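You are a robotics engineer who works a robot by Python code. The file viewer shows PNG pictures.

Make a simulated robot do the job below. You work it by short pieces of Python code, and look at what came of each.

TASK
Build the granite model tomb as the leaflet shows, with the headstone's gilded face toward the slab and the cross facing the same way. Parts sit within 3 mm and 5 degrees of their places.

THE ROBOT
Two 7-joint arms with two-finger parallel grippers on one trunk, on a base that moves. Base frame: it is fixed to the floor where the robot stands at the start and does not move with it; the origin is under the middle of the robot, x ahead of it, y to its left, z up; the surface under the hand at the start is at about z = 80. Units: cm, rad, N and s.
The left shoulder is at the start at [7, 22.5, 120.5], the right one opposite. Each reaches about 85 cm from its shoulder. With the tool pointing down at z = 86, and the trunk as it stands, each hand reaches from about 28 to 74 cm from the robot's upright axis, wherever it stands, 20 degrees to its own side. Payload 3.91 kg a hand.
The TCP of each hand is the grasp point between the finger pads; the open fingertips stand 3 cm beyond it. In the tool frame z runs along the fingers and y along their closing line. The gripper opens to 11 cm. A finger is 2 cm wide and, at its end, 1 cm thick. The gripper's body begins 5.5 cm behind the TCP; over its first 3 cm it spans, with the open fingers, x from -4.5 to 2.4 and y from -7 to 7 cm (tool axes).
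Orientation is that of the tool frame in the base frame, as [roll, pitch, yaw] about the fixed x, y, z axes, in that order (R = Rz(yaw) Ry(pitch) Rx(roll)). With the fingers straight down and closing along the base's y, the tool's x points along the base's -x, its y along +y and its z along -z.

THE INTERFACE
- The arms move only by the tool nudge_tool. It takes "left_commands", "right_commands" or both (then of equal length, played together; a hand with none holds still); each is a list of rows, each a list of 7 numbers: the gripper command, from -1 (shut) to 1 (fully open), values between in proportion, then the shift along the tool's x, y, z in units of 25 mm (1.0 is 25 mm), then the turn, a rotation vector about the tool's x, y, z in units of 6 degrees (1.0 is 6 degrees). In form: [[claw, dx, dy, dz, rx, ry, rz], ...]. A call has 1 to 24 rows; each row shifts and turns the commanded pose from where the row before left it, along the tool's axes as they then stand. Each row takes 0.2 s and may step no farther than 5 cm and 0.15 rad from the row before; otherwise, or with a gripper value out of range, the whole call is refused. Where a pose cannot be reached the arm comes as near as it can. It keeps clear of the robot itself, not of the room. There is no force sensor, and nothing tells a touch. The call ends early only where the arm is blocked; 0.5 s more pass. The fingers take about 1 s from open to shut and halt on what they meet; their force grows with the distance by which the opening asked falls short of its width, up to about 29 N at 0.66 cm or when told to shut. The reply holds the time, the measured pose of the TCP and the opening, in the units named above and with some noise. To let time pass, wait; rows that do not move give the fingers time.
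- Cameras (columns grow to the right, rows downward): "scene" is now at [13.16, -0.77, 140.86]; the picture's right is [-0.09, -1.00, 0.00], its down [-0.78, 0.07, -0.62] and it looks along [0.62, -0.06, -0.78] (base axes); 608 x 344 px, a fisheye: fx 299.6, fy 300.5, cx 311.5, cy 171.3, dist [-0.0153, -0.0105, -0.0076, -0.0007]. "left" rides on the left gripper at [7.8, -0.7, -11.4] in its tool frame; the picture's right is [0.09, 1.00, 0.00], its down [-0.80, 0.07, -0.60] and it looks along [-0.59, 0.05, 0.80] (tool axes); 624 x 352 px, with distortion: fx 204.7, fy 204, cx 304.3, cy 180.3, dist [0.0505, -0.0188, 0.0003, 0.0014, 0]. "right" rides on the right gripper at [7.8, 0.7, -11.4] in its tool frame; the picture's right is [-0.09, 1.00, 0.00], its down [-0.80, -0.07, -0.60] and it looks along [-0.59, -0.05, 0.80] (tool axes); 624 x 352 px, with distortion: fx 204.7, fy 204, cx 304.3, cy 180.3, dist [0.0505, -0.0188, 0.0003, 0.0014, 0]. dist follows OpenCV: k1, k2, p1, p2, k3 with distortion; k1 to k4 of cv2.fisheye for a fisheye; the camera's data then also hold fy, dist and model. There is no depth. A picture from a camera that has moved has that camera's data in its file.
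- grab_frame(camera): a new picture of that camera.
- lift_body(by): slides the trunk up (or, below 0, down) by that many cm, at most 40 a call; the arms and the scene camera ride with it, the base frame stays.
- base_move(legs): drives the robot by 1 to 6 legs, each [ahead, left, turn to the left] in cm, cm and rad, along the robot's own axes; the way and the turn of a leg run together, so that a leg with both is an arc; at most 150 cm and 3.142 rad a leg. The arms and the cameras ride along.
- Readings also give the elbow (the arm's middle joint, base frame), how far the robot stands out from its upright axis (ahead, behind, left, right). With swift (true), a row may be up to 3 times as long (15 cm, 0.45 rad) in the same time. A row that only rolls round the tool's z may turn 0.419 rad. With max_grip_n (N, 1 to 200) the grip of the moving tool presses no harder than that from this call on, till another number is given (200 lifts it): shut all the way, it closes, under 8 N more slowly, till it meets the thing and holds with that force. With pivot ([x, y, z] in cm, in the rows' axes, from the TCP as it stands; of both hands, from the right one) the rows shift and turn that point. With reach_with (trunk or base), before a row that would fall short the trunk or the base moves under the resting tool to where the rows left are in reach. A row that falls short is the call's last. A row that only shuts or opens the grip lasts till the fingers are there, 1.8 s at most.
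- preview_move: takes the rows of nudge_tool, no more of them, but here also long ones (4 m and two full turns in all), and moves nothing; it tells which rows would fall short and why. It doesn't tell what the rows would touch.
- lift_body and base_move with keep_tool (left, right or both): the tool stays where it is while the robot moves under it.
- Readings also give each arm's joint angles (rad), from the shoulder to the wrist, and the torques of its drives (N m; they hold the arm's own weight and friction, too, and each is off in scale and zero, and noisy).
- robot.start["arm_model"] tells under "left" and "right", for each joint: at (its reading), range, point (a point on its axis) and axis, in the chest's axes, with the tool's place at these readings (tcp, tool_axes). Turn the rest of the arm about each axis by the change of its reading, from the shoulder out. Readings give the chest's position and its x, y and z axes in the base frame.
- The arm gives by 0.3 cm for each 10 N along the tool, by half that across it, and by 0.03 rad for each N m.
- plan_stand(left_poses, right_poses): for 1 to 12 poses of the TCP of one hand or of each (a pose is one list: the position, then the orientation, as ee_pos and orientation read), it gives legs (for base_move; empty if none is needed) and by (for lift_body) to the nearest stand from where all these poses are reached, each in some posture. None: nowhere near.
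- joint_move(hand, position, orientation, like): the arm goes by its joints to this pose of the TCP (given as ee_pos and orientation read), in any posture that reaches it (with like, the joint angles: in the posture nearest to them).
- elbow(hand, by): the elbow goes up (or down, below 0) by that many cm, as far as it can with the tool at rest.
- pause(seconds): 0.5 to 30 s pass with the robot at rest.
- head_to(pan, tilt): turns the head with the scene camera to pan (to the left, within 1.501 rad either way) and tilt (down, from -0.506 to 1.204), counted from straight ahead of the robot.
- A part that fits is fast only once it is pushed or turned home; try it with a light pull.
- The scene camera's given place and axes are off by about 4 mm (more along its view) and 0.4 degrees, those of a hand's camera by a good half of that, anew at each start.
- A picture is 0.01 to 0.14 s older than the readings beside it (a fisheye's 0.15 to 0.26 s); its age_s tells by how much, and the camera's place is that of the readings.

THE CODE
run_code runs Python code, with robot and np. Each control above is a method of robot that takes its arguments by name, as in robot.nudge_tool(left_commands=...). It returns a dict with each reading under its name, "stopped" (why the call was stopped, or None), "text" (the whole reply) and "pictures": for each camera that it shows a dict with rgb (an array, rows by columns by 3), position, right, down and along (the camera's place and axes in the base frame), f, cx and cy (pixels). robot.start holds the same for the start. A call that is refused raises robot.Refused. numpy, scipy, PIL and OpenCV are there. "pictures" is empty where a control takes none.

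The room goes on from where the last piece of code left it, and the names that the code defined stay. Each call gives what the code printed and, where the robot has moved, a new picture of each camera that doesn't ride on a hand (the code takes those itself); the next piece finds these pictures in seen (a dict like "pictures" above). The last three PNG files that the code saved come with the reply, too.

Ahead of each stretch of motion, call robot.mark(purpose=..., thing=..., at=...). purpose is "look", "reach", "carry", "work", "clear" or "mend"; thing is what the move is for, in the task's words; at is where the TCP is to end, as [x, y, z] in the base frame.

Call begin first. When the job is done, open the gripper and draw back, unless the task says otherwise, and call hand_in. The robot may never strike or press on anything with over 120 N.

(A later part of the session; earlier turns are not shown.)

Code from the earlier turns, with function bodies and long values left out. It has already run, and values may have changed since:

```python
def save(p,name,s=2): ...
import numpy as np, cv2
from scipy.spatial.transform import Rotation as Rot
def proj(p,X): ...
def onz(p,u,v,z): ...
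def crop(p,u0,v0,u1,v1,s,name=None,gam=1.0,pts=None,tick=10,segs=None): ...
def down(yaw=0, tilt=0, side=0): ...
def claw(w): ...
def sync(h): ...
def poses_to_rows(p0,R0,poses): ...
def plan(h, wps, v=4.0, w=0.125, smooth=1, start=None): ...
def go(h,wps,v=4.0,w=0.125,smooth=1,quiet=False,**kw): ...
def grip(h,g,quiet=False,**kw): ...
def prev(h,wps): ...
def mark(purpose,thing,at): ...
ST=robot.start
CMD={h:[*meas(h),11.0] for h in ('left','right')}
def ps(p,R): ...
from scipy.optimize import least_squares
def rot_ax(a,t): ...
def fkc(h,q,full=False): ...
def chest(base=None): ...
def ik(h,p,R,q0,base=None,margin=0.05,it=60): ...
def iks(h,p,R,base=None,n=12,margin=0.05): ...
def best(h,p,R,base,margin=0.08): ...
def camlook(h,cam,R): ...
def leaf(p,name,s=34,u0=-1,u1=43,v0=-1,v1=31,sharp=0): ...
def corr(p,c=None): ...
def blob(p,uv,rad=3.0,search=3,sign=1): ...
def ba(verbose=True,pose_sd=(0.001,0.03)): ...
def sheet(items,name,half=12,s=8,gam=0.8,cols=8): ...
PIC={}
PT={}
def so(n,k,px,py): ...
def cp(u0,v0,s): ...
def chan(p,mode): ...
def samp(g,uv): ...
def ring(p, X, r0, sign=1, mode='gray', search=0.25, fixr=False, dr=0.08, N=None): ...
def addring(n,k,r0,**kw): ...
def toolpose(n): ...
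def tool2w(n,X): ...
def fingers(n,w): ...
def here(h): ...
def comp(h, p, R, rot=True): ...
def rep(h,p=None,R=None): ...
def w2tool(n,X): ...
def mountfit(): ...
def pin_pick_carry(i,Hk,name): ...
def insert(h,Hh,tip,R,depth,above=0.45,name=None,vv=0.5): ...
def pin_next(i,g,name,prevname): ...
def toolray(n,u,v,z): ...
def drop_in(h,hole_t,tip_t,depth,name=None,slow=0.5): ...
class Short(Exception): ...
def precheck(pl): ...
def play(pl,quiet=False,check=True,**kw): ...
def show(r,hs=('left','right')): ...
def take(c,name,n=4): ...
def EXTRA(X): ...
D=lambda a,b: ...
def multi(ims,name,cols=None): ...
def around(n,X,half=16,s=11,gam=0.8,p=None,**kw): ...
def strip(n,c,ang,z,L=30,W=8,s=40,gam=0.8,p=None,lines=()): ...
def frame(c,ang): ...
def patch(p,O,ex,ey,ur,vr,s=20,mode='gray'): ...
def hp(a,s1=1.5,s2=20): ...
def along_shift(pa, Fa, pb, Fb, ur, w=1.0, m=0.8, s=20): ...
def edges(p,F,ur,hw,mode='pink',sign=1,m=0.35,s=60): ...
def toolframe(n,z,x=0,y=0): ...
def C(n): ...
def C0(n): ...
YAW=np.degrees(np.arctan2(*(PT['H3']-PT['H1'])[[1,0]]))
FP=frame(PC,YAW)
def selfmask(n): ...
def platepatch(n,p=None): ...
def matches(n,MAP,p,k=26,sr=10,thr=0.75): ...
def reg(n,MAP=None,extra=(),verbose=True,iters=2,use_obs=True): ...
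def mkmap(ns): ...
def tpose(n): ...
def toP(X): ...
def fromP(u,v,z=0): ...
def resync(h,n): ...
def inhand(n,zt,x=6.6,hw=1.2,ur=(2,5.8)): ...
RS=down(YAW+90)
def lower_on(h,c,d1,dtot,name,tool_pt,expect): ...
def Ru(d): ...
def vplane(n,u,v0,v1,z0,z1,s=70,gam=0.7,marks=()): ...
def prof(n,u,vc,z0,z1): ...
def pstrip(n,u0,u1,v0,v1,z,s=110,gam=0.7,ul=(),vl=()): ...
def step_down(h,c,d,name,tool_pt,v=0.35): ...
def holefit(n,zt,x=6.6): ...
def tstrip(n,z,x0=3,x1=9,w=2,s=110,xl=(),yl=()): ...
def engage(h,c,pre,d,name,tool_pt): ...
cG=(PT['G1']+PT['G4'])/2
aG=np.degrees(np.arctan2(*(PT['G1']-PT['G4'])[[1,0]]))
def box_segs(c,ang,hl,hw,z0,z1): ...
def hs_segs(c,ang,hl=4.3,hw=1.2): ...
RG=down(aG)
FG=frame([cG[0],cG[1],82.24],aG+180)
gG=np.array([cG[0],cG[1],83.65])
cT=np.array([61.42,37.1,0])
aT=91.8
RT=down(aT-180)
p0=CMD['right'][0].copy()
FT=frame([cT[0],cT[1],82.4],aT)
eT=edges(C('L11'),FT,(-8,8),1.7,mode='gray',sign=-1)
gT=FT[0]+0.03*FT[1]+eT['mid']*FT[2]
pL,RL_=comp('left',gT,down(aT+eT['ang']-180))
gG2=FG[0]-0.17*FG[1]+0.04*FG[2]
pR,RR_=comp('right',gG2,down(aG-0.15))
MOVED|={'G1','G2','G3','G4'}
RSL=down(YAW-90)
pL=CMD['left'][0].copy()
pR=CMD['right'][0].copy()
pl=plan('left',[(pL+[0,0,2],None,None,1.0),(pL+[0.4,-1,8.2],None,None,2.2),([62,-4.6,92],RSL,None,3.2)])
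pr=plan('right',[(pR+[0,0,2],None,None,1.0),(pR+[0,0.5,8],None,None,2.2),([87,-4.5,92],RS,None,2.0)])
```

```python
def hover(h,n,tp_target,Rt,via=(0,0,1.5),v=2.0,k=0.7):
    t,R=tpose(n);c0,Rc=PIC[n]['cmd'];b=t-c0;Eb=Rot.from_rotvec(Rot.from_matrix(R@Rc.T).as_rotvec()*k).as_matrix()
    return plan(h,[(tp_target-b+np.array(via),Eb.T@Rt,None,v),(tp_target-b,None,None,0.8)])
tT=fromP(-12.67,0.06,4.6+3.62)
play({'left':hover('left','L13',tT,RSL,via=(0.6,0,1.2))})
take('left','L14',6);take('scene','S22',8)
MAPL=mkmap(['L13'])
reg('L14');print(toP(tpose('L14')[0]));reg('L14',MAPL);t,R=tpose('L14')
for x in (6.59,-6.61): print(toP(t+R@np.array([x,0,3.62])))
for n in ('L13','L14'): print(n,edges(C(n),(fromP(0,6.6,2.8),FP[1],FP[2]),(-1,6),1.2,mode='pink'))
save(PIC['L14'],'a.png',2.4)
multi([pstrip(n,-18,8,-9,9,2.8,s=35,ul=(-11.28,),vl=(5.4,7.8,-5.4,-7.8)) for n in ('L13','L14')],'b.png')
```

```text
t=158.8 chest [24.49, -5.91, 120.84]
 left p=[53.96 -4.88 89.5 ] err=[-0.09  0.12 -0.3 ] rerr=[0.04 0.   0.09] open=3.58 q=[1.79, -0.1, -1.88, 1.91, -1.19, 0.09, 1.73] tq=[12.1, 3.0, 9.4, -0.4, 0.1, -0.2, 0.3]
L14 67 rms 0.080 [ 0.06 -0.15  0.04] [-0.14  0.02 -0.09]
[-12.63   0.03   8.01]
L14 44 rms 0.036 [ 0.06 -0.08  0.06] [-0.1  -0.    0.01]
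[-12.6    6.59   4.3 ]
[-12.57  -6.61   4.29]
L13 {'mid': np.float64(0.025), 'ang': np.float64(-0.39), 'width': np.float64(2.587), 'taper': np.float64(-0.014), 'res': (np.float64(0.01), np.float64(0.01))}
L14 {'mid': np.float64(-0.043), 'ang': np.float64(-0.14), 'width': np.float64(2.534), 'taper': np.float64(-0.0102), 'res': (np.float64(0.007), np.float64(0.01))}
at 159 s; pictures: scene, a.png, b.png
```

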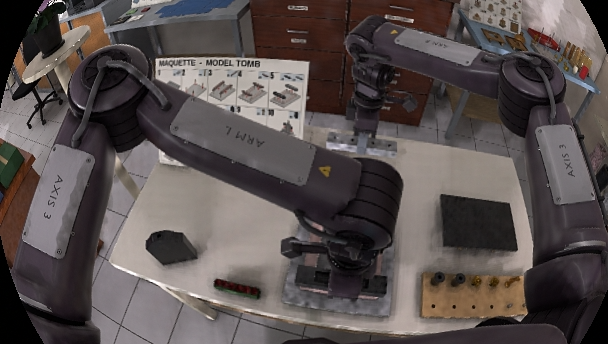

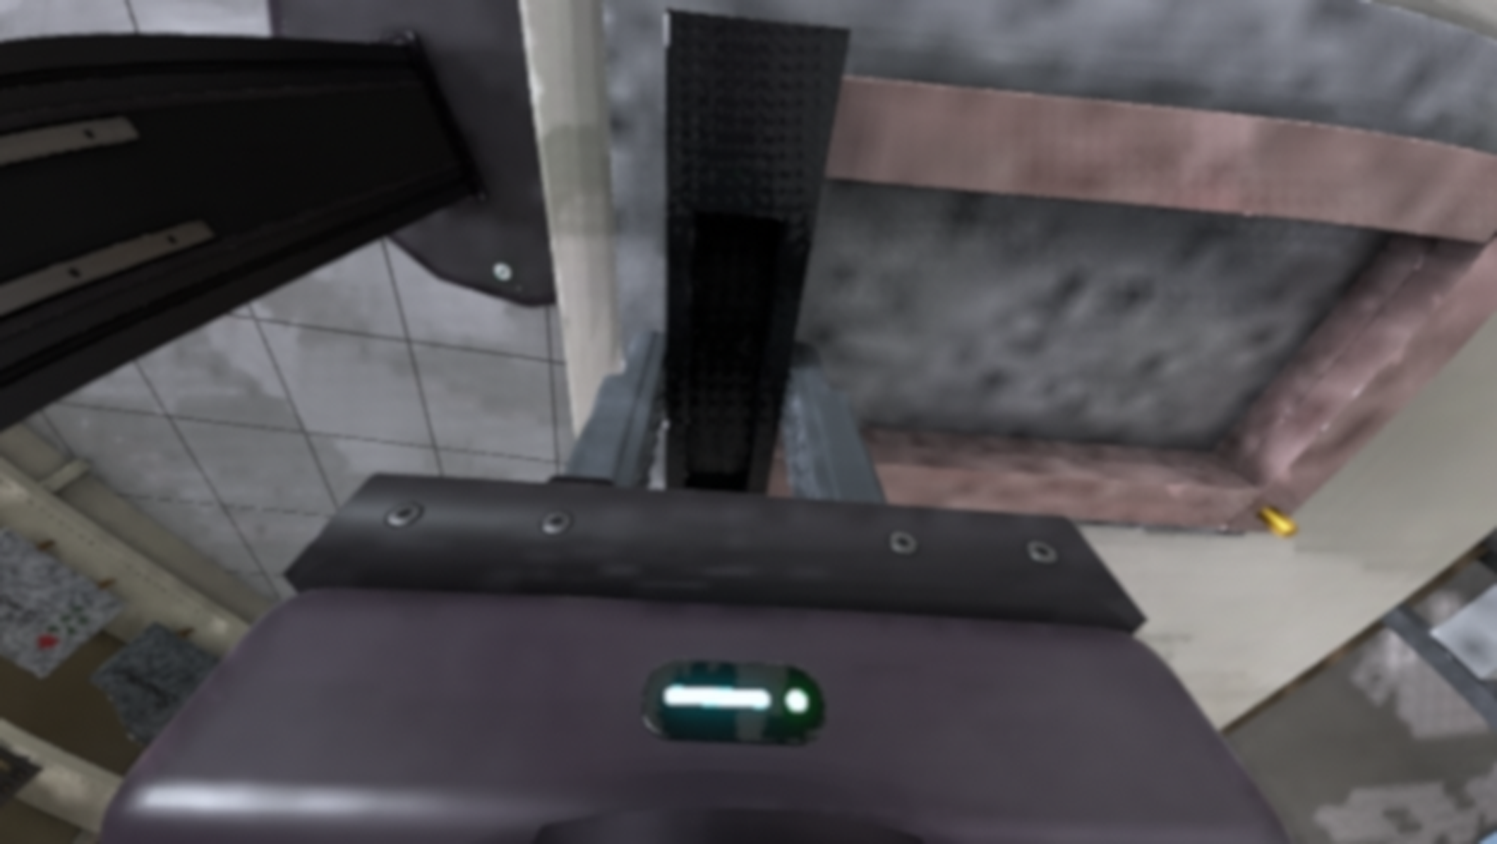

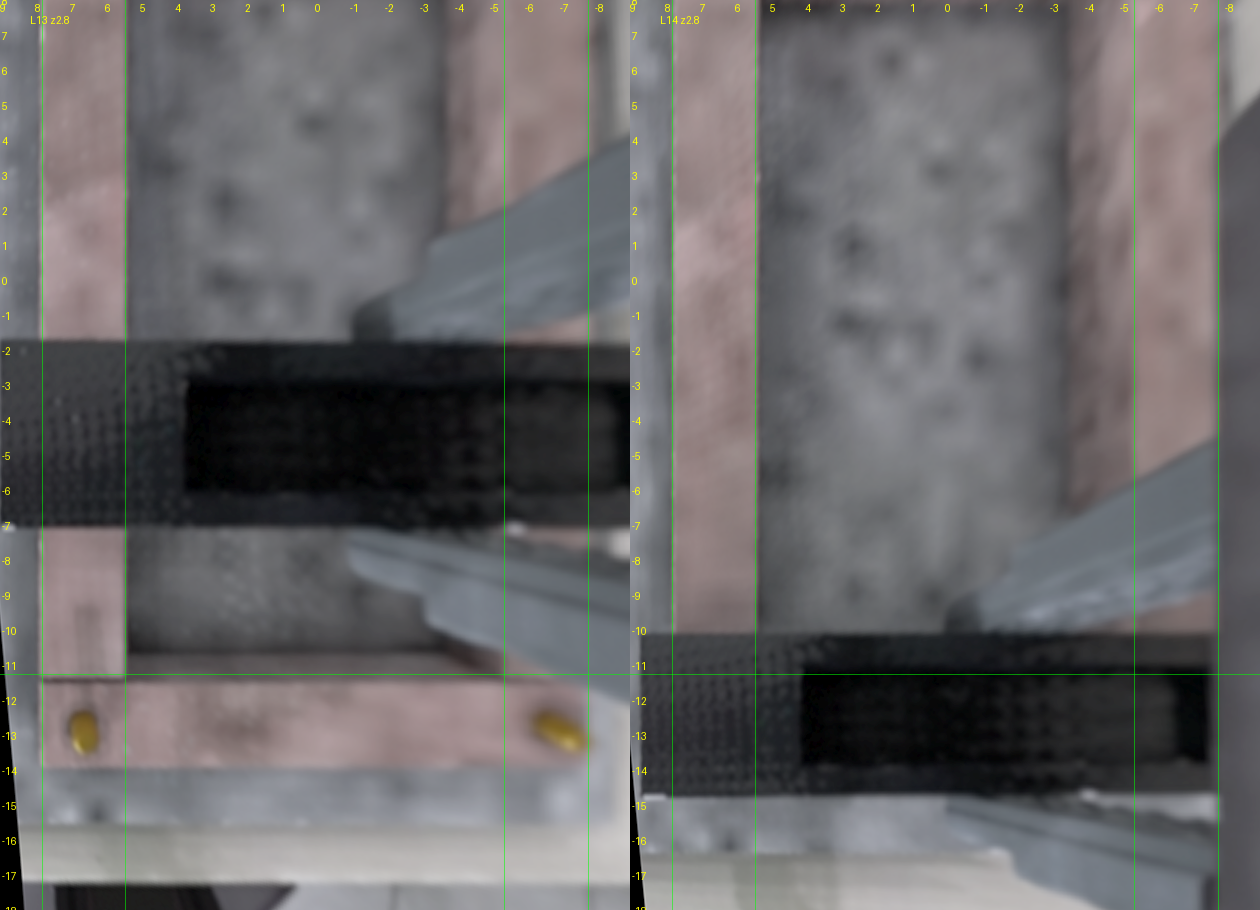

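```python
z,dq=engage('left',-0.06*FP[1]+0.01*FP[2],0.05,0.85,'L15',[0,0,3.62])
for n in ('L14','L15'): print(edges(C0(n),toolframe(n,1.42),(2,8.2),1.8,mode='gray',sign=-1))
multi([tstrip(n,1.42,x0=-5,x1=9,w=2.5,s=95,xl=(5,8.5),yl=(-1.8,1.8)) for n in ('L14','L15')],'a.png',cols=1)
```

```text
L15 [-12.66   0.11   3.64] ee err [-0.04  0.11 -0.22] dtq [-0.4 -1.1 -0.2  0.4  0.  -0.1  0. ] drot [-0.11 -0.   -0.  ]
{'mid': np.float64(-0.041), 'ang': np.float64(0.03), 'width': np.float64(3.586), 'taper': np.float64(0.0054), 'res': (np.float64(0.003), np.float64(0.009))}
{'mid': np.float64(-0.045), 'ang': np.float64(0.08), 'width': np.float64(3.588), 'taper': np.float64(0.0055), 'res': (np.float64(0.004), np.float64(0.008))}
at 160 s; pictures: scene, a.png
```

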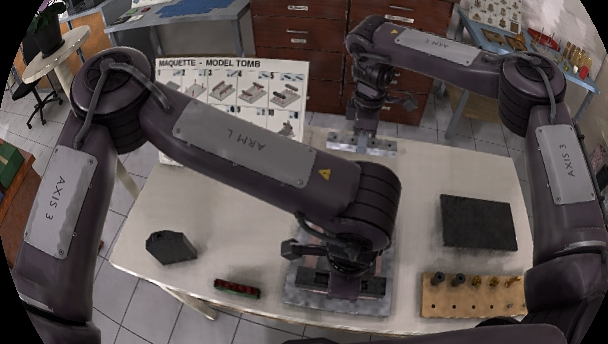

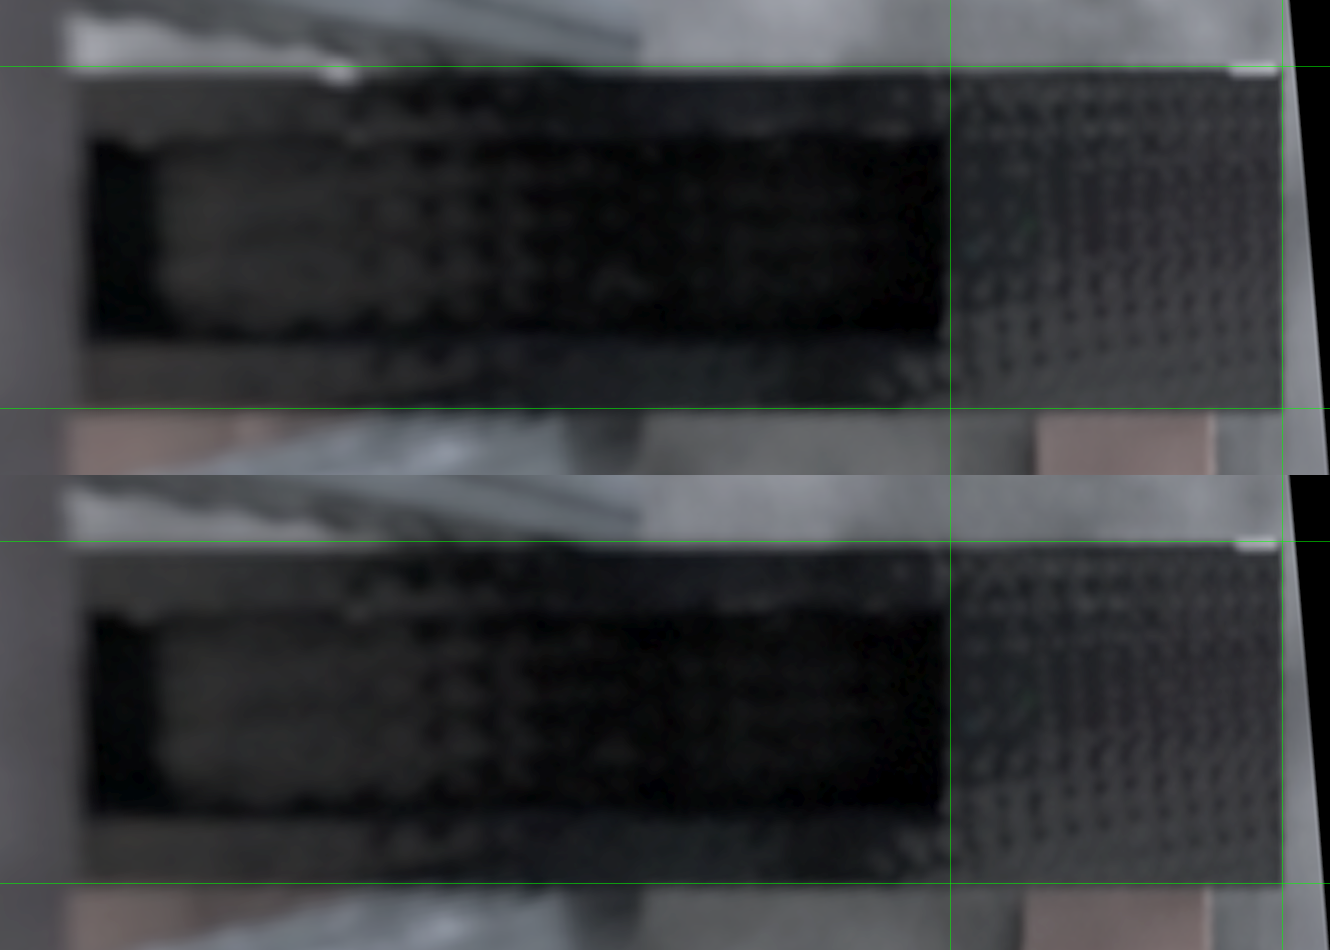

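```python
tG=fromP(12.64,-0.08,4.65+3.6)-RS@np.array([0.18,0.02,0])
p0=CMD['left'][0].copy();tq0=np.array(ST['left_joint torques'])
play({'left':plan('left',[(p0-0.03*FP[2]+[0,0,-0.85],None,None,0.3)],smooth=0.5),'right':hover('right','R53',tG,RS,via=(0.6,0,1.2))})
print((np.array(ST['left_joint torques'])-tq0).round(1))
take('left','L16');reg('L16');print(toP(tpose('L16')[0]+[0,0,-3.62]),edges(C0('L16'),toolframe('L16',1.42),(2,8.2),1.8,mode='gray',sign=-1))
take('right','R54',6);reg('R54');print(toP(tpose('R54')[0]));reg('R54',mkmap(['R53']));t,R=tpose('R54')
for x in (6.78,-6.42): print(toP(t+R@np.array([x,0.02,3.6])))
z=toP(t)[2]-1.4
multi([pstrip('R54',10.4,14.8,-8.8,-4.4,z,s=100,ul=(12.6,),vl=(-6.6,)),pstrip('R54',10.4,14.8,-8.8,-4.4,4,s=100,ul=(12.6,),vl=(-6.6,)),pstrip('R54',6,10.4,-8.8,-4.4,2.8,s=100,vl=(-5.42,-7.82)),pstrip('R53',6,10.4,-8.8,-4.4,2.8,s=100,vl=(-5.42,-7.82))],'b.png',cols=2)
```

```text
t=161.8 chest [24.26, -5.89, 121.24]
 left p=[53.91 -4.92 88.2 ] err=[-0.08  0.1   0.1 ] rerr=[-0.01 -0.18  0.03] open=3.58 q=[1.75, -0.12, -1.92, 1.89, -1.16, 0.05, 1.72] tq=[10.5, 1.1, 7.0, -0.1, -0.0, -0.1, 0.4]
 right p=[79.36 -3.97 89.93] err=[ 0.32 -0.01 -0.03] rerr=[0.21 0.61 0.11] open=3.61 q=[1.75, 0.48, -2.0, 1.48, -1.23, 0.19, 1.27] tq=[18.8, 1.7, 9.0, -1.8, -0.3, -0.1, 0.1]
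[-1.2 -0.8 -2.2 -0.1 -0.2  0.2  0. ]
L16 68 rms 0.085 [-0.07 -0.08  0.03] [-0.14  0.03 -0.07]
[-12.68   0.08   2.91] {'mid': np.float64(-0.037), 'ang': np.float64(-0.04), 'width': np.float64(3.588), 'taper': np.float64(0.0056), 'res': (np.float64(0.008), np.float64(0.013))}
R54 61 rms 0.061 [-0.01 -0.26  0.02] [ 0.02  0.   -0.07]
[12.71  0.03  8.3 ]
R54 61 rms 0.049 [ 0.01 -0.02  0.04] [-0.   -0.03  0.06]
[12.67 -6.69  4.56]
[12.62  6.51  4.6 ]
at 162 s; pictures: scene, b.png
```

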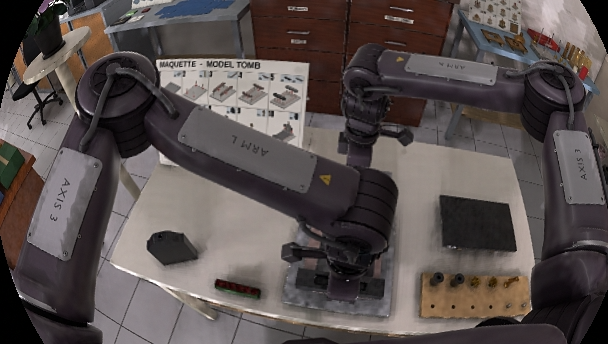

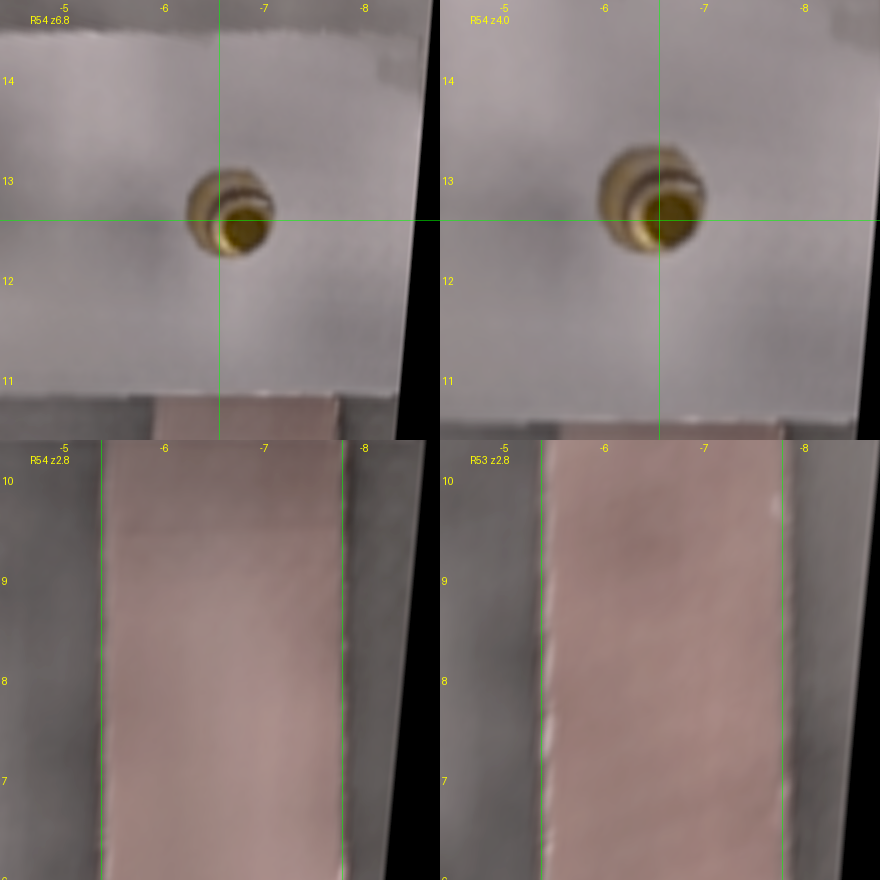

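```python
z,dq=engage('right',np.zeros(3),0.3,1.15,'R55',[0.18,0,3.6])
e=edges(C0('R55'),toolframe('R55',1.4),(3.2,8.2),1.8,mode='gray');print(e)
multi([tstrip(n,1.4,x0=-5,x1=9,w=2.5,s=95,xl=(-2.32,2.68,6.78),yl=(-1.8,1.8)) for n in ('R54','R55')],'a.png',cols=1)
```

```text
R55 [12.69 -0.11  3.51] ee err [ 0.27  0.03 -0.09] dtq [-0.7 -0.7 -0.4  0.3  0.2 -0.1 -0. ] drot [-0.21 -0.48 -0.06]
{'mid': np.float64(-0.012), 'ang': np.float64(-0.21), 'width': np.float64(3.63), 'taper': np.float64(0.0006), 'res': (np.float64(0.002), np.float64(0.005))}
at 163 s; pictures: scene, a.png
```

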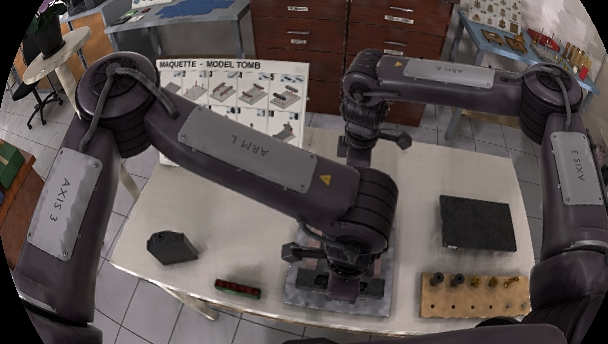

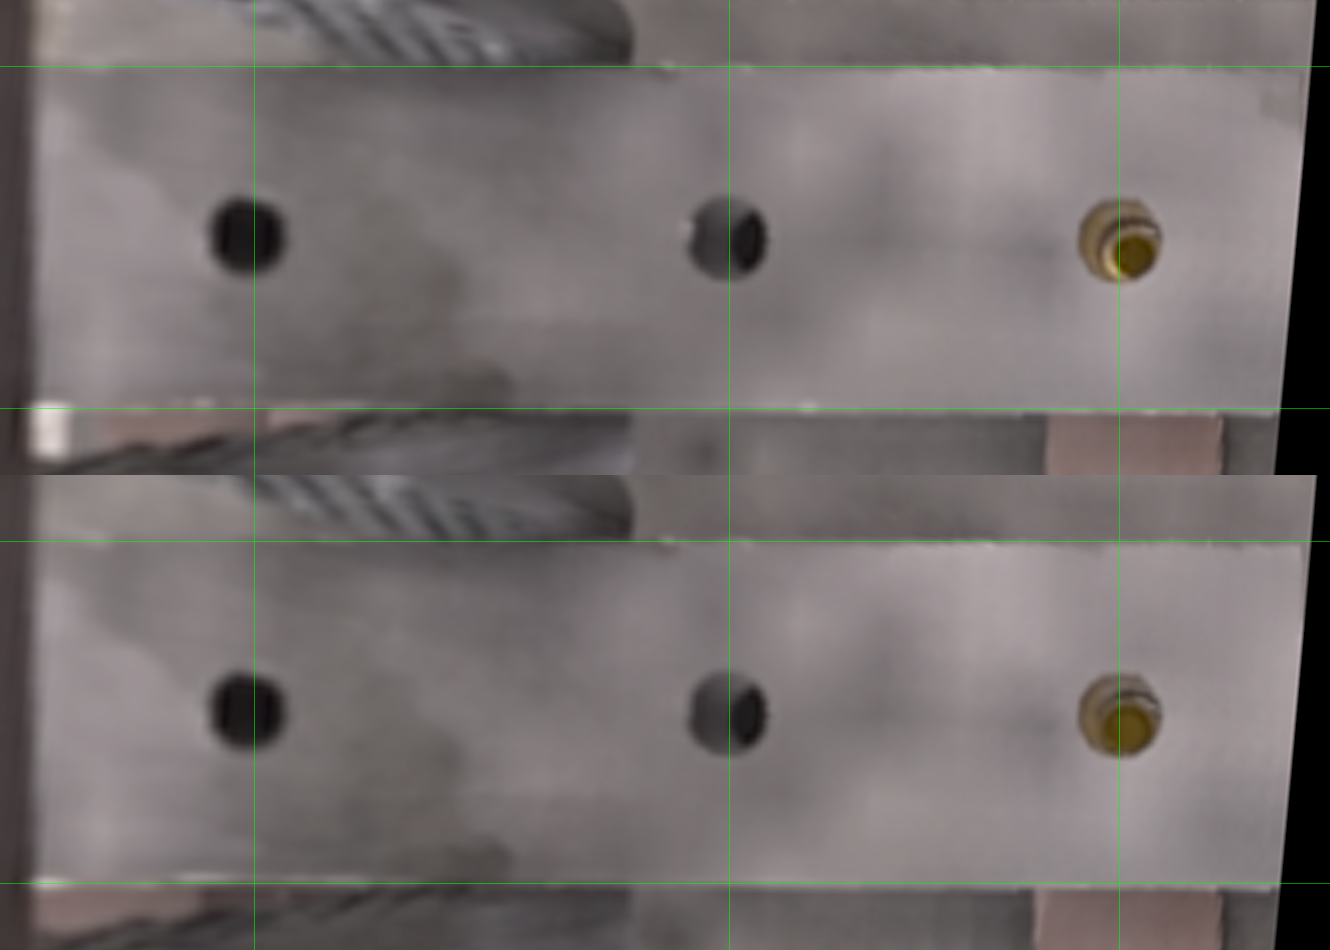

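```python
z=step_down('right',0.05*FP[2],0.78,'R56',[0.18,0,3.6])
def slab_segs(c,ang,L,W,z0,z1): return box_segs(c,ang,L/2,W/2,z0,z1)
S_=slab_segs([74.3,-37.6],92.0,21.2,14.0,81.6,82.8)
multi([crop(C('R43'),350,30,624,230,2.7,gam=0.5,segs=S_),crop(C('R26'),450,0,624,130,4.2,gam=0.5,segs=S_),crop(C('R13'),0,100,220,280,3.3,gam=0.5,segs=S_),crop(C('R1'),160,70,305,175,5,gam=0.5,segs=S_)],'a.png',cols=2)
multi([crop(C('R3'),0,30,210,250,3.4,gam=0.5,segs=S_),crop(C('R29'),460,0,624,140,4.4,gam=0.5,segs=S_),crop(C('R16'),20,70,260,240,3,gam=0.5,segs=S_),crop(C('S21'),430,185,530,265,7,gam=0.5,segs=S_)],'b.png',cols=2)
```

```text
R56 [12.57 -0.09  2.73] ee err [ 0.12 -0.07  0.13] dtq [ 0.   0.4 -0.1 -0.1  0.  -0.   0.1]
at 164 s; pictures: scene, a.png, b.png
```

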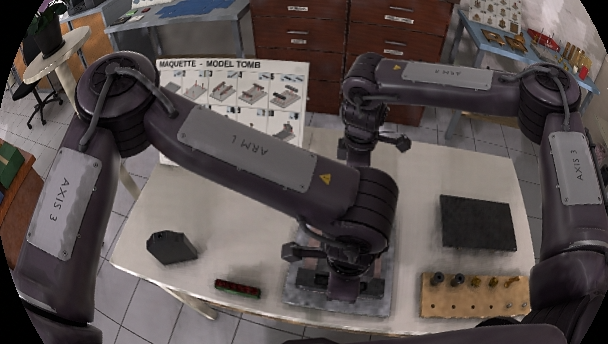

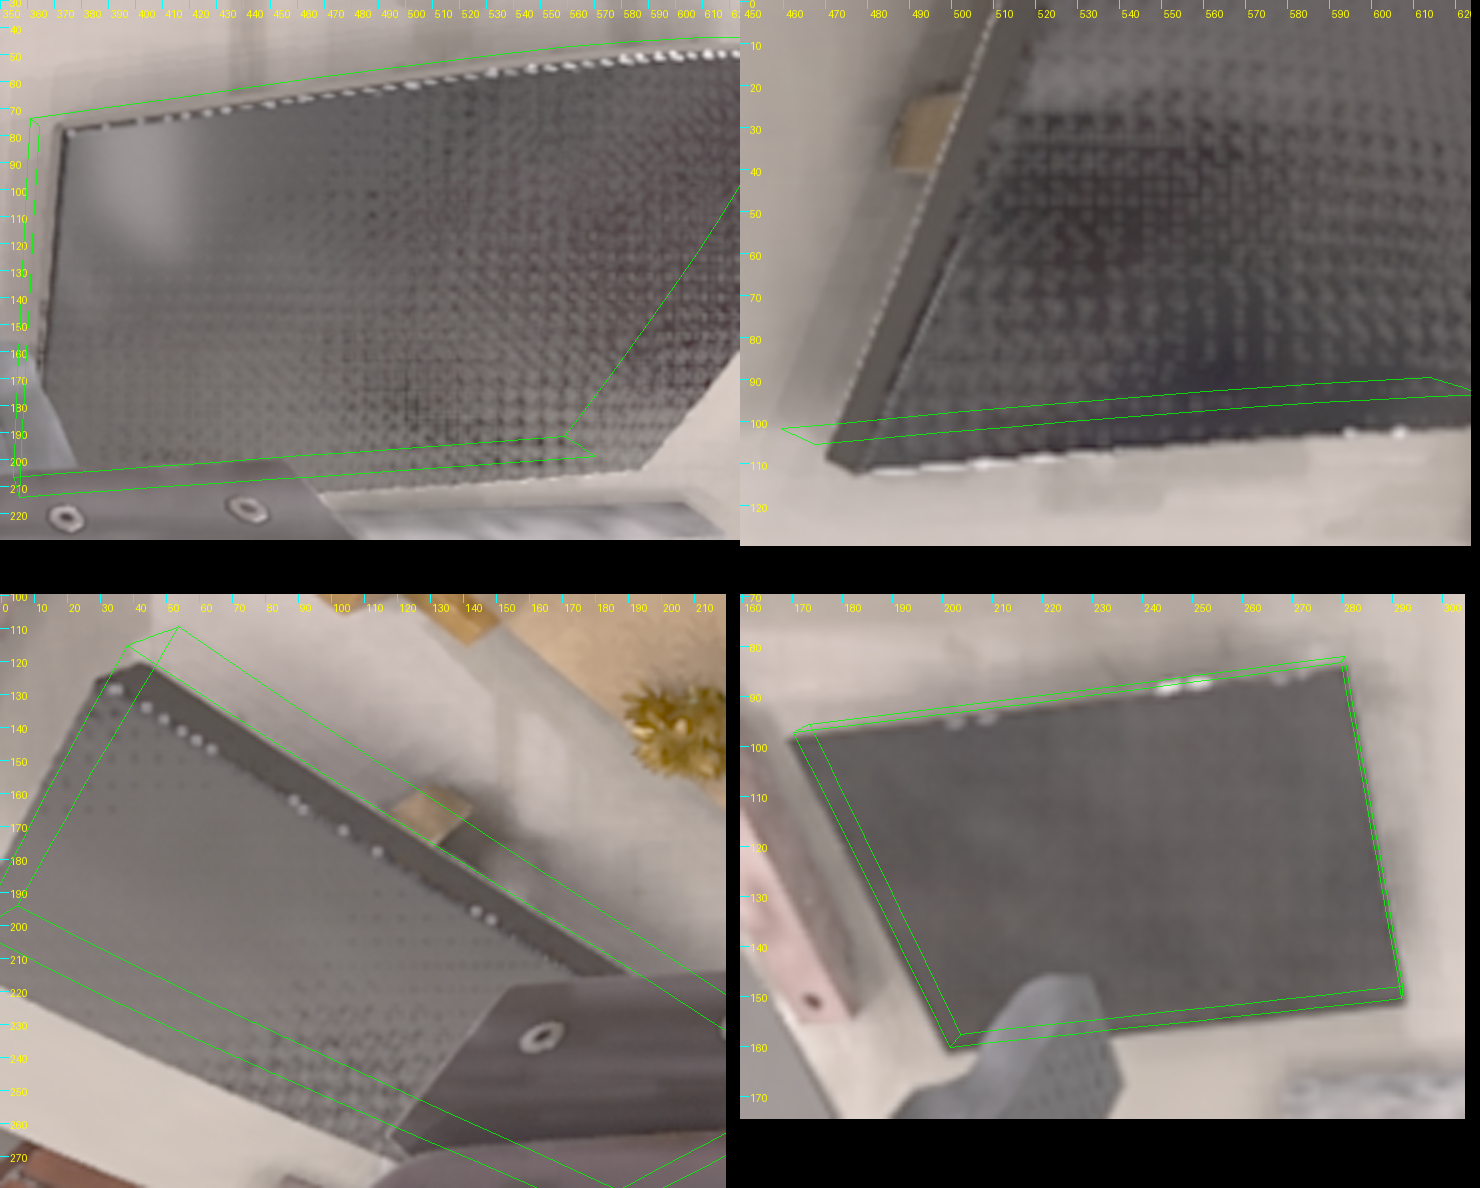

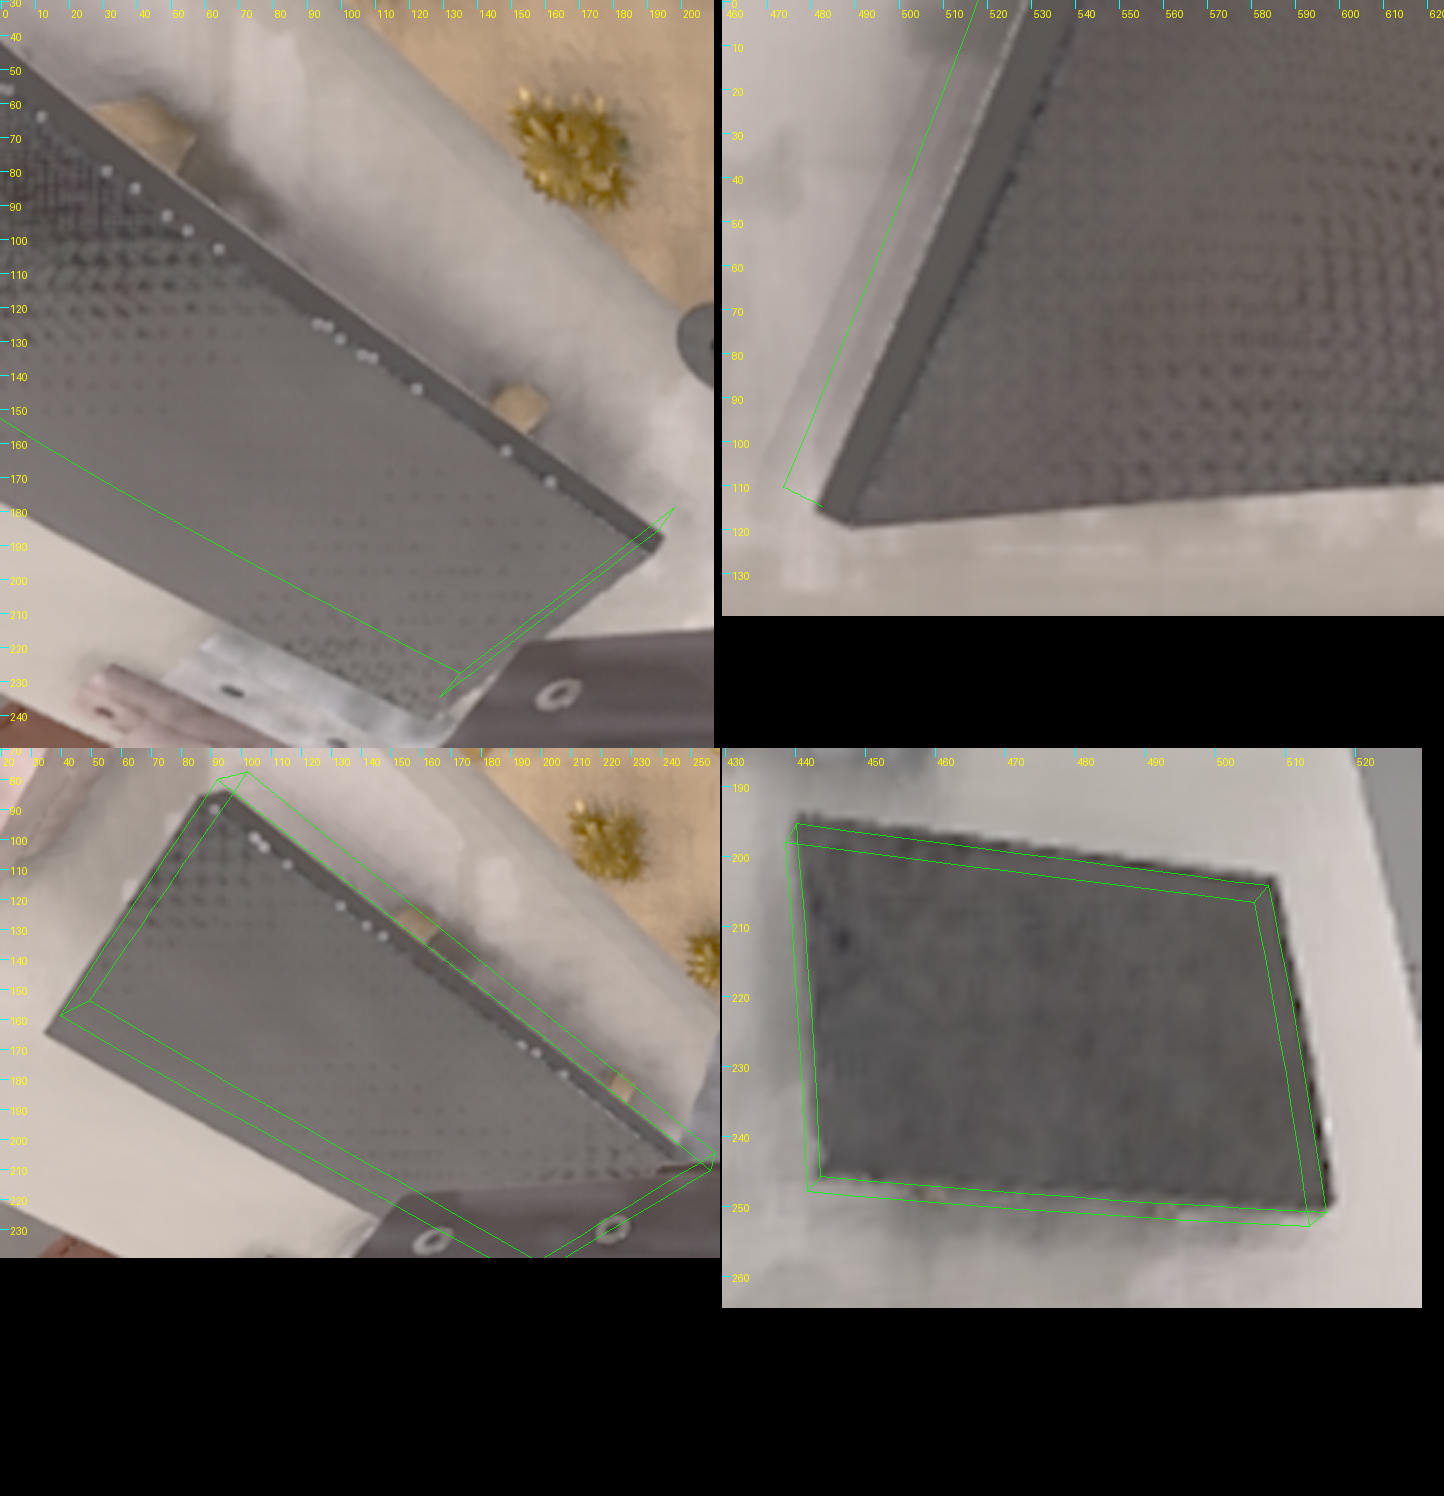

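```python
print(list(PIC))
for h in CMD: print(h,CMD[h][0],CMD[h][2])
take('scene','S23');crop(C('S23'),0,0,608,344,2,'a.png',tick=50)
```

```text
['S0', 'S1', 'L0', 'L1', 'R0', 'R1', 'R2', 'R3', 'L2', 'S2', 'R4', 'R5', 'R6', 'S3', 'R7', 'S4', 'R8', 'R9', 'R10', 'S5', 'R11', 'R12a', 'R12b', 'R13r', 'R13', 'R14', 'R15', 'R16r', 'R16', 'R17', 'R18', 'R19', 'R20', 'L3', 'R21', 'S6', 'L4', 'L5', 'L6', 'R22', 'S7', 'L7', 'R23', 'S8', 'R24', 'L8', 'S9', 'R25', 'S10', 'L9', 'R26', 'R27', 'R28', 'R29', 'S11', 'R30', 'S12', 'R31', 'R32', 'S13', 'R33', 'R34', 'R35', 'R35b', 'S14', 'R36', 'S15', 'S15x', 'R37', 'S16', 'R38', 'S17', 'R39', 'R40', 'R41', 'S18', 'R42', 'R43', 'S19', 'R44', 'R45', 'R46', 'R47', 'R48', 'R49', 'S20', 'L10', 'R50', 'L11', 'R51', 'S21', 'L12', 'R52', 'L13', 'R53', 'L14', 'S22', 'L15', 'L16', 'R54', 'R55', 'R56']
left [53.99395002 -5.01959211 88.10201583] 0.0
right [79.0378915  -3.91333989 88.02712253] 0.0
at 164 s; pictures: a.png
```

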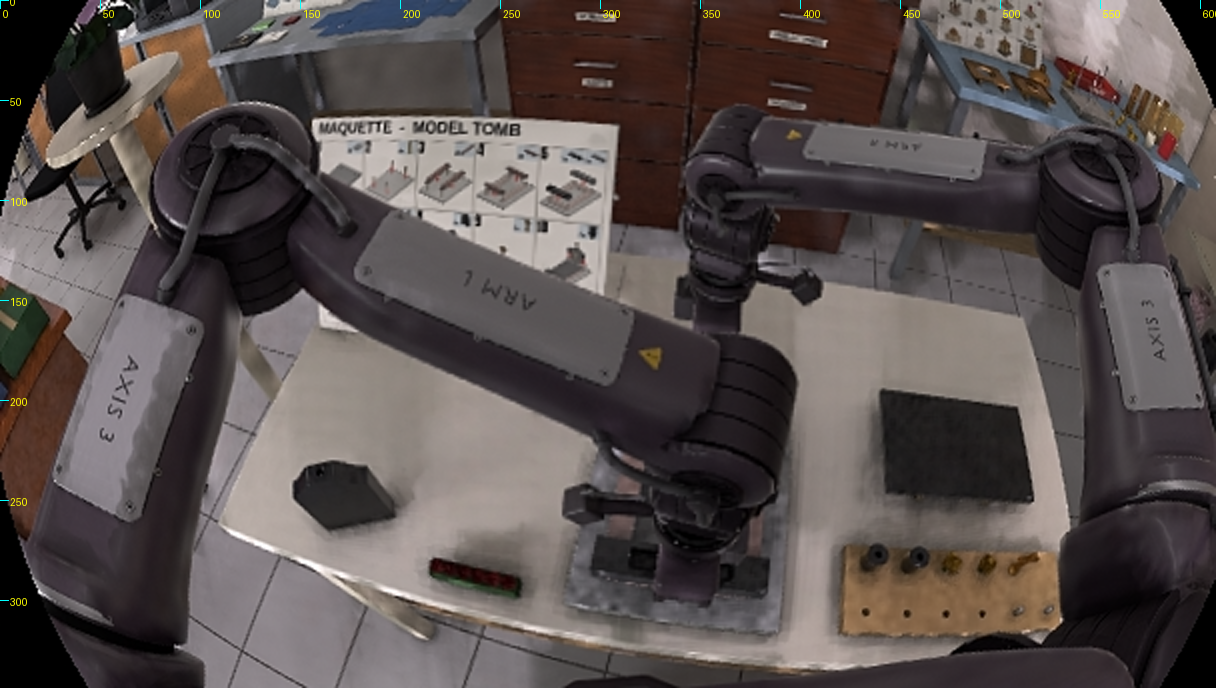

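```python
cor={'nr':(-1,-1),'nl':(-1,1),'fr':(1,-1),'fl':(1,1)}
SO=[('R43','nr',1,(371.5,77)),('R43','fl',1,(585,204)),('R26','fl',0,(470,108)),('R26','fl',1,(478,112)),('R13','nr',0,(43,120)),('R13','nr',1,(28.5,126)),('R3','nl',0,(195,187.5)),('R3','nl',1,(192,192.5)),('R29','nl',0,(481,114.5)),('R29','nl',1,(489.5,119.5)),('R16','nr',0,(96,84)),('R16','nr',1,(87,86)),('R16','fr',1,(34,164)),('S21','fl',1,(440,194)),('S21','fr',1,(508.5,203)),('S21','nr',1,(516.5,249.5))]
for n,k,t,uv in SO: print(n,k,t,C(n)['position'].round(1),onz(C(n),*uv,82.7+t*1.1).round(2))
for uv in [(169,98.5),(280.5,83.5),(292,151.5),(200.5,161)]: print(onz(C('R1'),*uv,83.8).round(2))
```

```text
R43 nr 1 [ 64.5 -52.4  99.2] [ 67.56 -48.21  83.8 ]
R43 fl 1 [ 64.5 -52.4  99.2] [ 80.77 -26.39  83.8 ]
R26 fl 0 [ 95.4 -33.3 102.2] [ 80.54 -26.48  82.7 ]
R26 fl 1 [ 95.4 -33.3 102.2] [ 80.56 -26.47  83.8 ]
R13 nr 0 [ 49.  -41.7  97.7] [ 67.93 -48.13  82.7 ]
R13 nr 1 [ 49.  -41.7  97.7] [ 67.89 -48.1   83.8 ]
R3 nl 0 [ 48.6 -31.7 101.2] [ 67.17 -26.93  82.7 ]
R3 nl 1 [ 48.6 -31.7 101.2] [ 66.9  -26.95  83.8 ]
R29 nl 0 [ 74.3 -11.5 101.6] [ 66.92 -27.2   82.7 ]
R29 nl 1 [ 74.3 -11.5 101.6] [ 66.85 -27.2   83.8 ]
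R16 nr 0 [ 49.3 -40.5 104. ] [ 67.83 -48.12  82.7 ]
R16 nr 1 [ 49.3 -40.5 104. ] [ 67.7 -48.1  83.8]
R16 fr 1 [ 49.3 -40.5 104. ] [ 81.48 -47.73  83.8 ]
S21 fl 1 [ 36.3  -2.8 141.9] [ 80.6  -26.33  83.8 ]
S21 fr 1 [ 36.3  -2.8 141.9] [ 81.37 -47.58  83.8 ]
S21 nr 1 [ 36.3  -2.8 141.9] [ 67.55 -47.93  83.8 ]
[ 67.67 -48.15  83.8 ]
[ 66.78 -27.01  83.8 ]
[ 80.65 -26.66  83.8 ]
[ 81.31 -47.68  83.8 ]
at 164 s; pictures: none, as the robot has not moved
```

```python
SO2=SO+[('R1','nr',1,(169,98.5)),('R1','nl',1,(280.5,83.5)),('R1','fl',1,(292,151.5)),('R1','fr',1,(200.5,161))]
def scorner(x,k,t):
    cx,cy,a,L,W,z0,z1=x;O,ex,ey=frame([cx,cy,0],a);s=cor[k]
    return O+s[0]*W/2*ex+s[1]*L/2*ey+[0,0,z1 if t else z0]
f=lambda x:np.concatenate([proj(C(n),scorner(x,k,t))-uv for n,k,t,uv in SO2])
o=least_squares(f,[74.2,-37.3,2.5,21.2,13.7,82.7,83.8],loss='soft_l1');SL=o.x;print(SL.round(2),np.sqrt(np.diag(np.linalg.inv(o.jac.T@o.jac))).round(2));print(f(SL).round(1).reshape(-1,2).tolist())
sg=lambda x:box_segs(x[:2],x[2],x[4]/2,x[3]/2,x[5],x[6])
ims=[]
for n,k in [('R13','nr'),('R16','nr'),('R3','nl'),('R29','nl'),('R26','fl'),('R43','nr'),('R43','fl'),('R16','fr')]:
    ims.append(around(n,scorner(SL,k,1),half=26,s=7,gam=0.55,segs=sg(SL)))
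multi(ims,'a.png',4)
ims=[]
for n,k in [('R13','nr'),('R16','nr'),('R3','nl'),('R29','nl'),('R26','fl'),('R43','nr'),('R43','fl'),('R16','fr')]:
    ims.append(around(n,scorner(SL,k,1),half=26,s=7,gam=0.55))
multi(ims,'b.png',4)
```

```text
[ 74.14 -37.32   1.86  21.07  13.74  82.91  83.91] [0.03 0.03 0.18 0.06 0.07 0.07 0.05]
[[2.4, 1.1], [0.0, 0.1], [0.4, -0.1], [-0.0, -0.6], [-0.2, -0.6], [0.4, -1.2], [-0.1, -0.2], [-1.1, 0.5], [-0.5, 0.7], [-1.0, -0.4], [-0.2, -0.4], [-0.2, 0.0], [0.5, 0.6], [1.0, -0.3], [0.3, -0.1], [0.6, -0.4], [-0.0, -0.2], [0.1, 1.1], [0.4, 0.3], [0.1, 0.4]]
at 164 s; pictures: a.png, b.png
```

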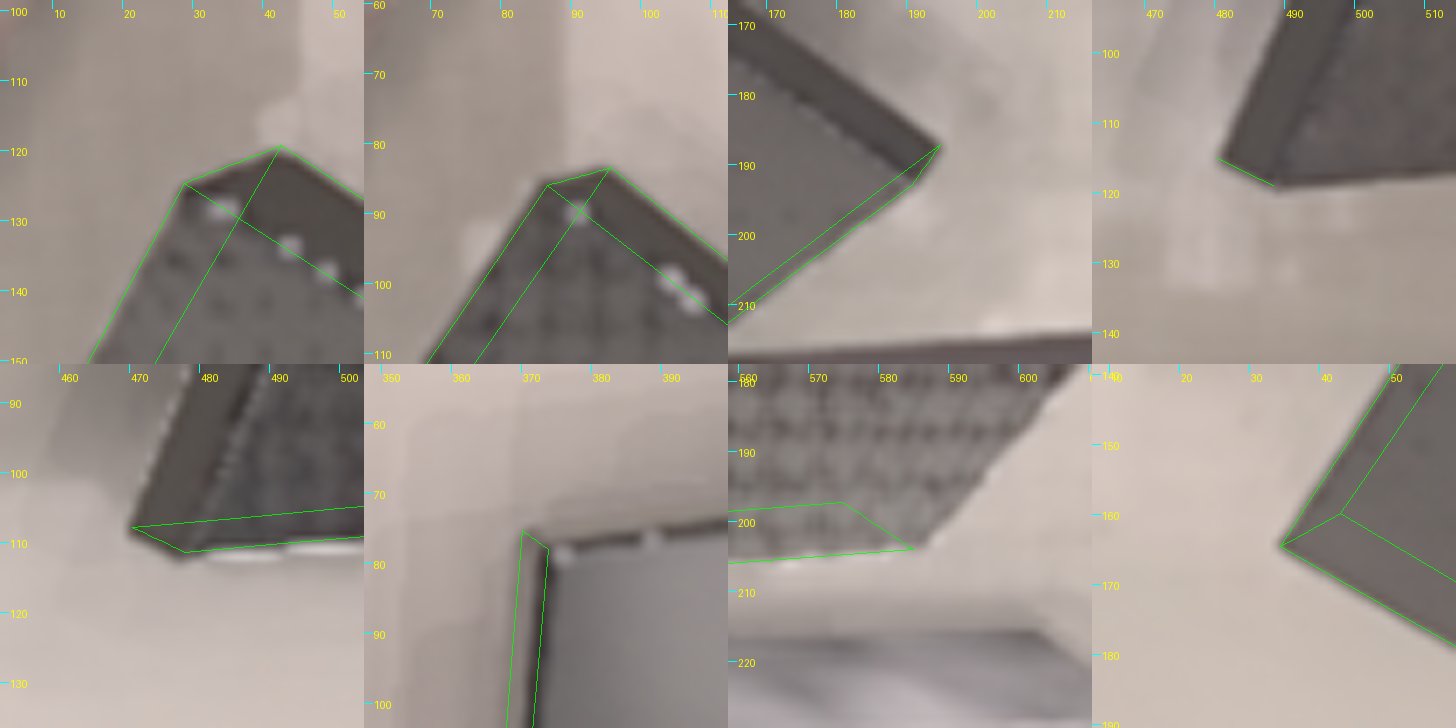

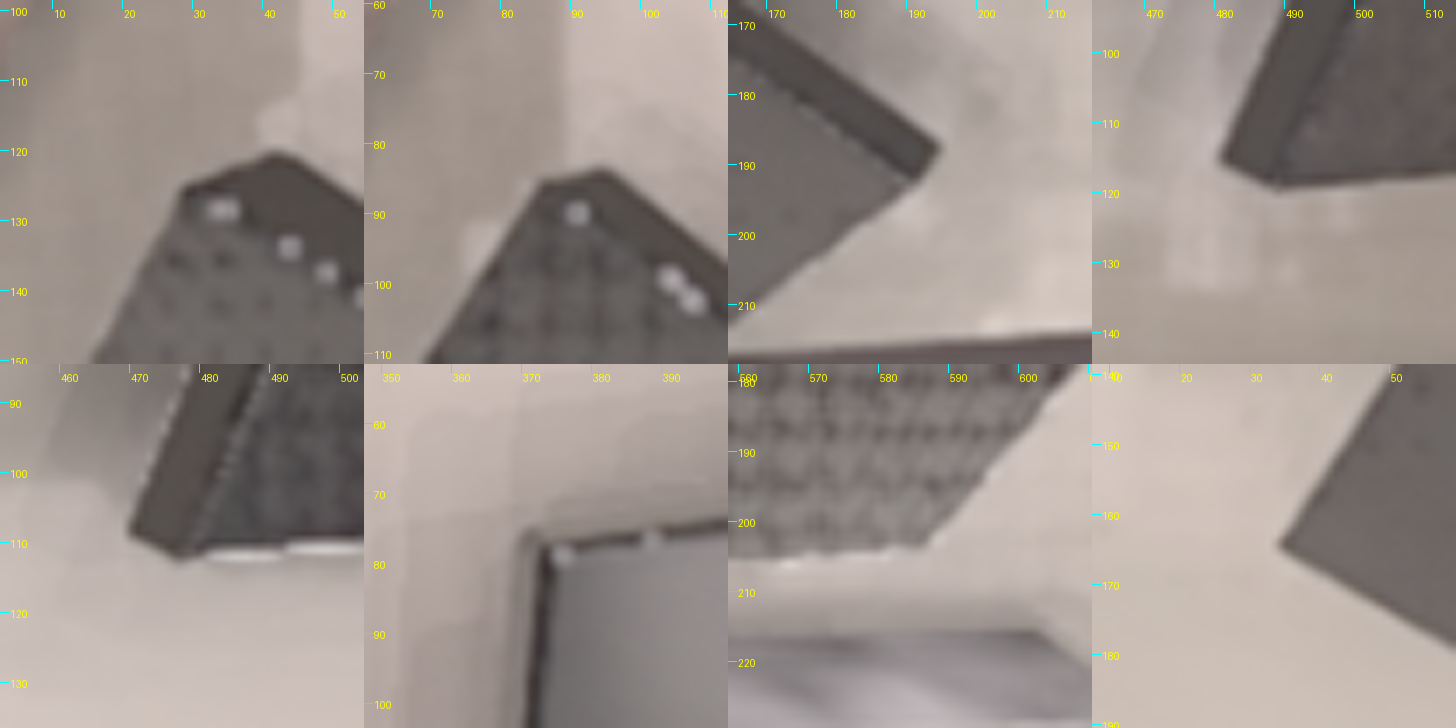

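```python
print({n:round(PIC[n].get('open',-1),1) for n in PIC if n[0] in 'RL'})
n='R1';w=PIC[n].get('open',11.0)
a=crop(C(n),130,100,260,230,6,gam=0.5,segs=fingers(n,w));b=crop(C(n),350,100,480,230,6,gam=0.5,segs=fingers(n,w));multi([a,b],'a.png')
n='R43';w=PIC[n].get('open',11.0)
crop(C(n),0,0,624,352,2,'b.png',gam=0.6,tick=50)
```

```text
{'L0': -1, 'L1': -1, 'R0': -1, 'R1': -1, 'R2': 11.0, 'R3': 2.6, 'L2': 5.9, 'R4': 2.6, 'R5': 0.6, 'R6': 0.6, 'R7': 0.6, 'R8': 0.6, 'R9': 2.6, 'R10': 2.6, 'R11': 0.7, 'R12a': 0.7, 'R12b': 0.7, 'R13r': 2.6, 'R13': 2.6, 'R14': 0.7, 'R15': 0.7, 'R16r': 2.6, 'R16': 2.6, 'R17': 2.6, 'R18': 0.7, 'R19': 0.7, 'R20': 2.7, 'L3': 5.1, 'R21': 5.0, 'L4': 5.1, 'L5': 2.4, 'L6': 2.4, 'R22': 5.0, 'L7': 2.4, 'R23': 5.0, 'R24': 5.0, 'L8': 6.0, 'R25': 5.0, 'L9': 6.0, 'R26': 4.6, 'R27': 4.6, 'R28': 2.4, 'R29': 2.4, 'R30': 2.4, 'R31': 2.4, 'R32': 4.5, 'R33': 2.4, 'R34': 2.4, 'R35': 2.4, 'R35b': 2.4, 'R36': 2.4, 'R37': 2.4, 'R38': 2.4, 'R39': 2.4, 'R40': 2.4, 'R41': 2.4, 'R42': 4.2, 'R43': 4.0, 'R44': 2.4, 'R45': 2.4, 'R46': 2.4, 'R47': 2.4, 'R48': 2.4, 'R49': 2.4, 'L10': 6.0, 'R50': 4.4, 'L11': 5.4, 'R51': 5.6, 'L12': 3.6, 'R52': 3.6, 'L13': 3.6, 'R53': 3.6, 'L14': 3.6, 'L15': 3.6, 'L16': 3.6, 'R54': 3.6, 'R55': 3.6, 'R56': 3.6}
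at 164 s; pictures: a.png, b.png
```

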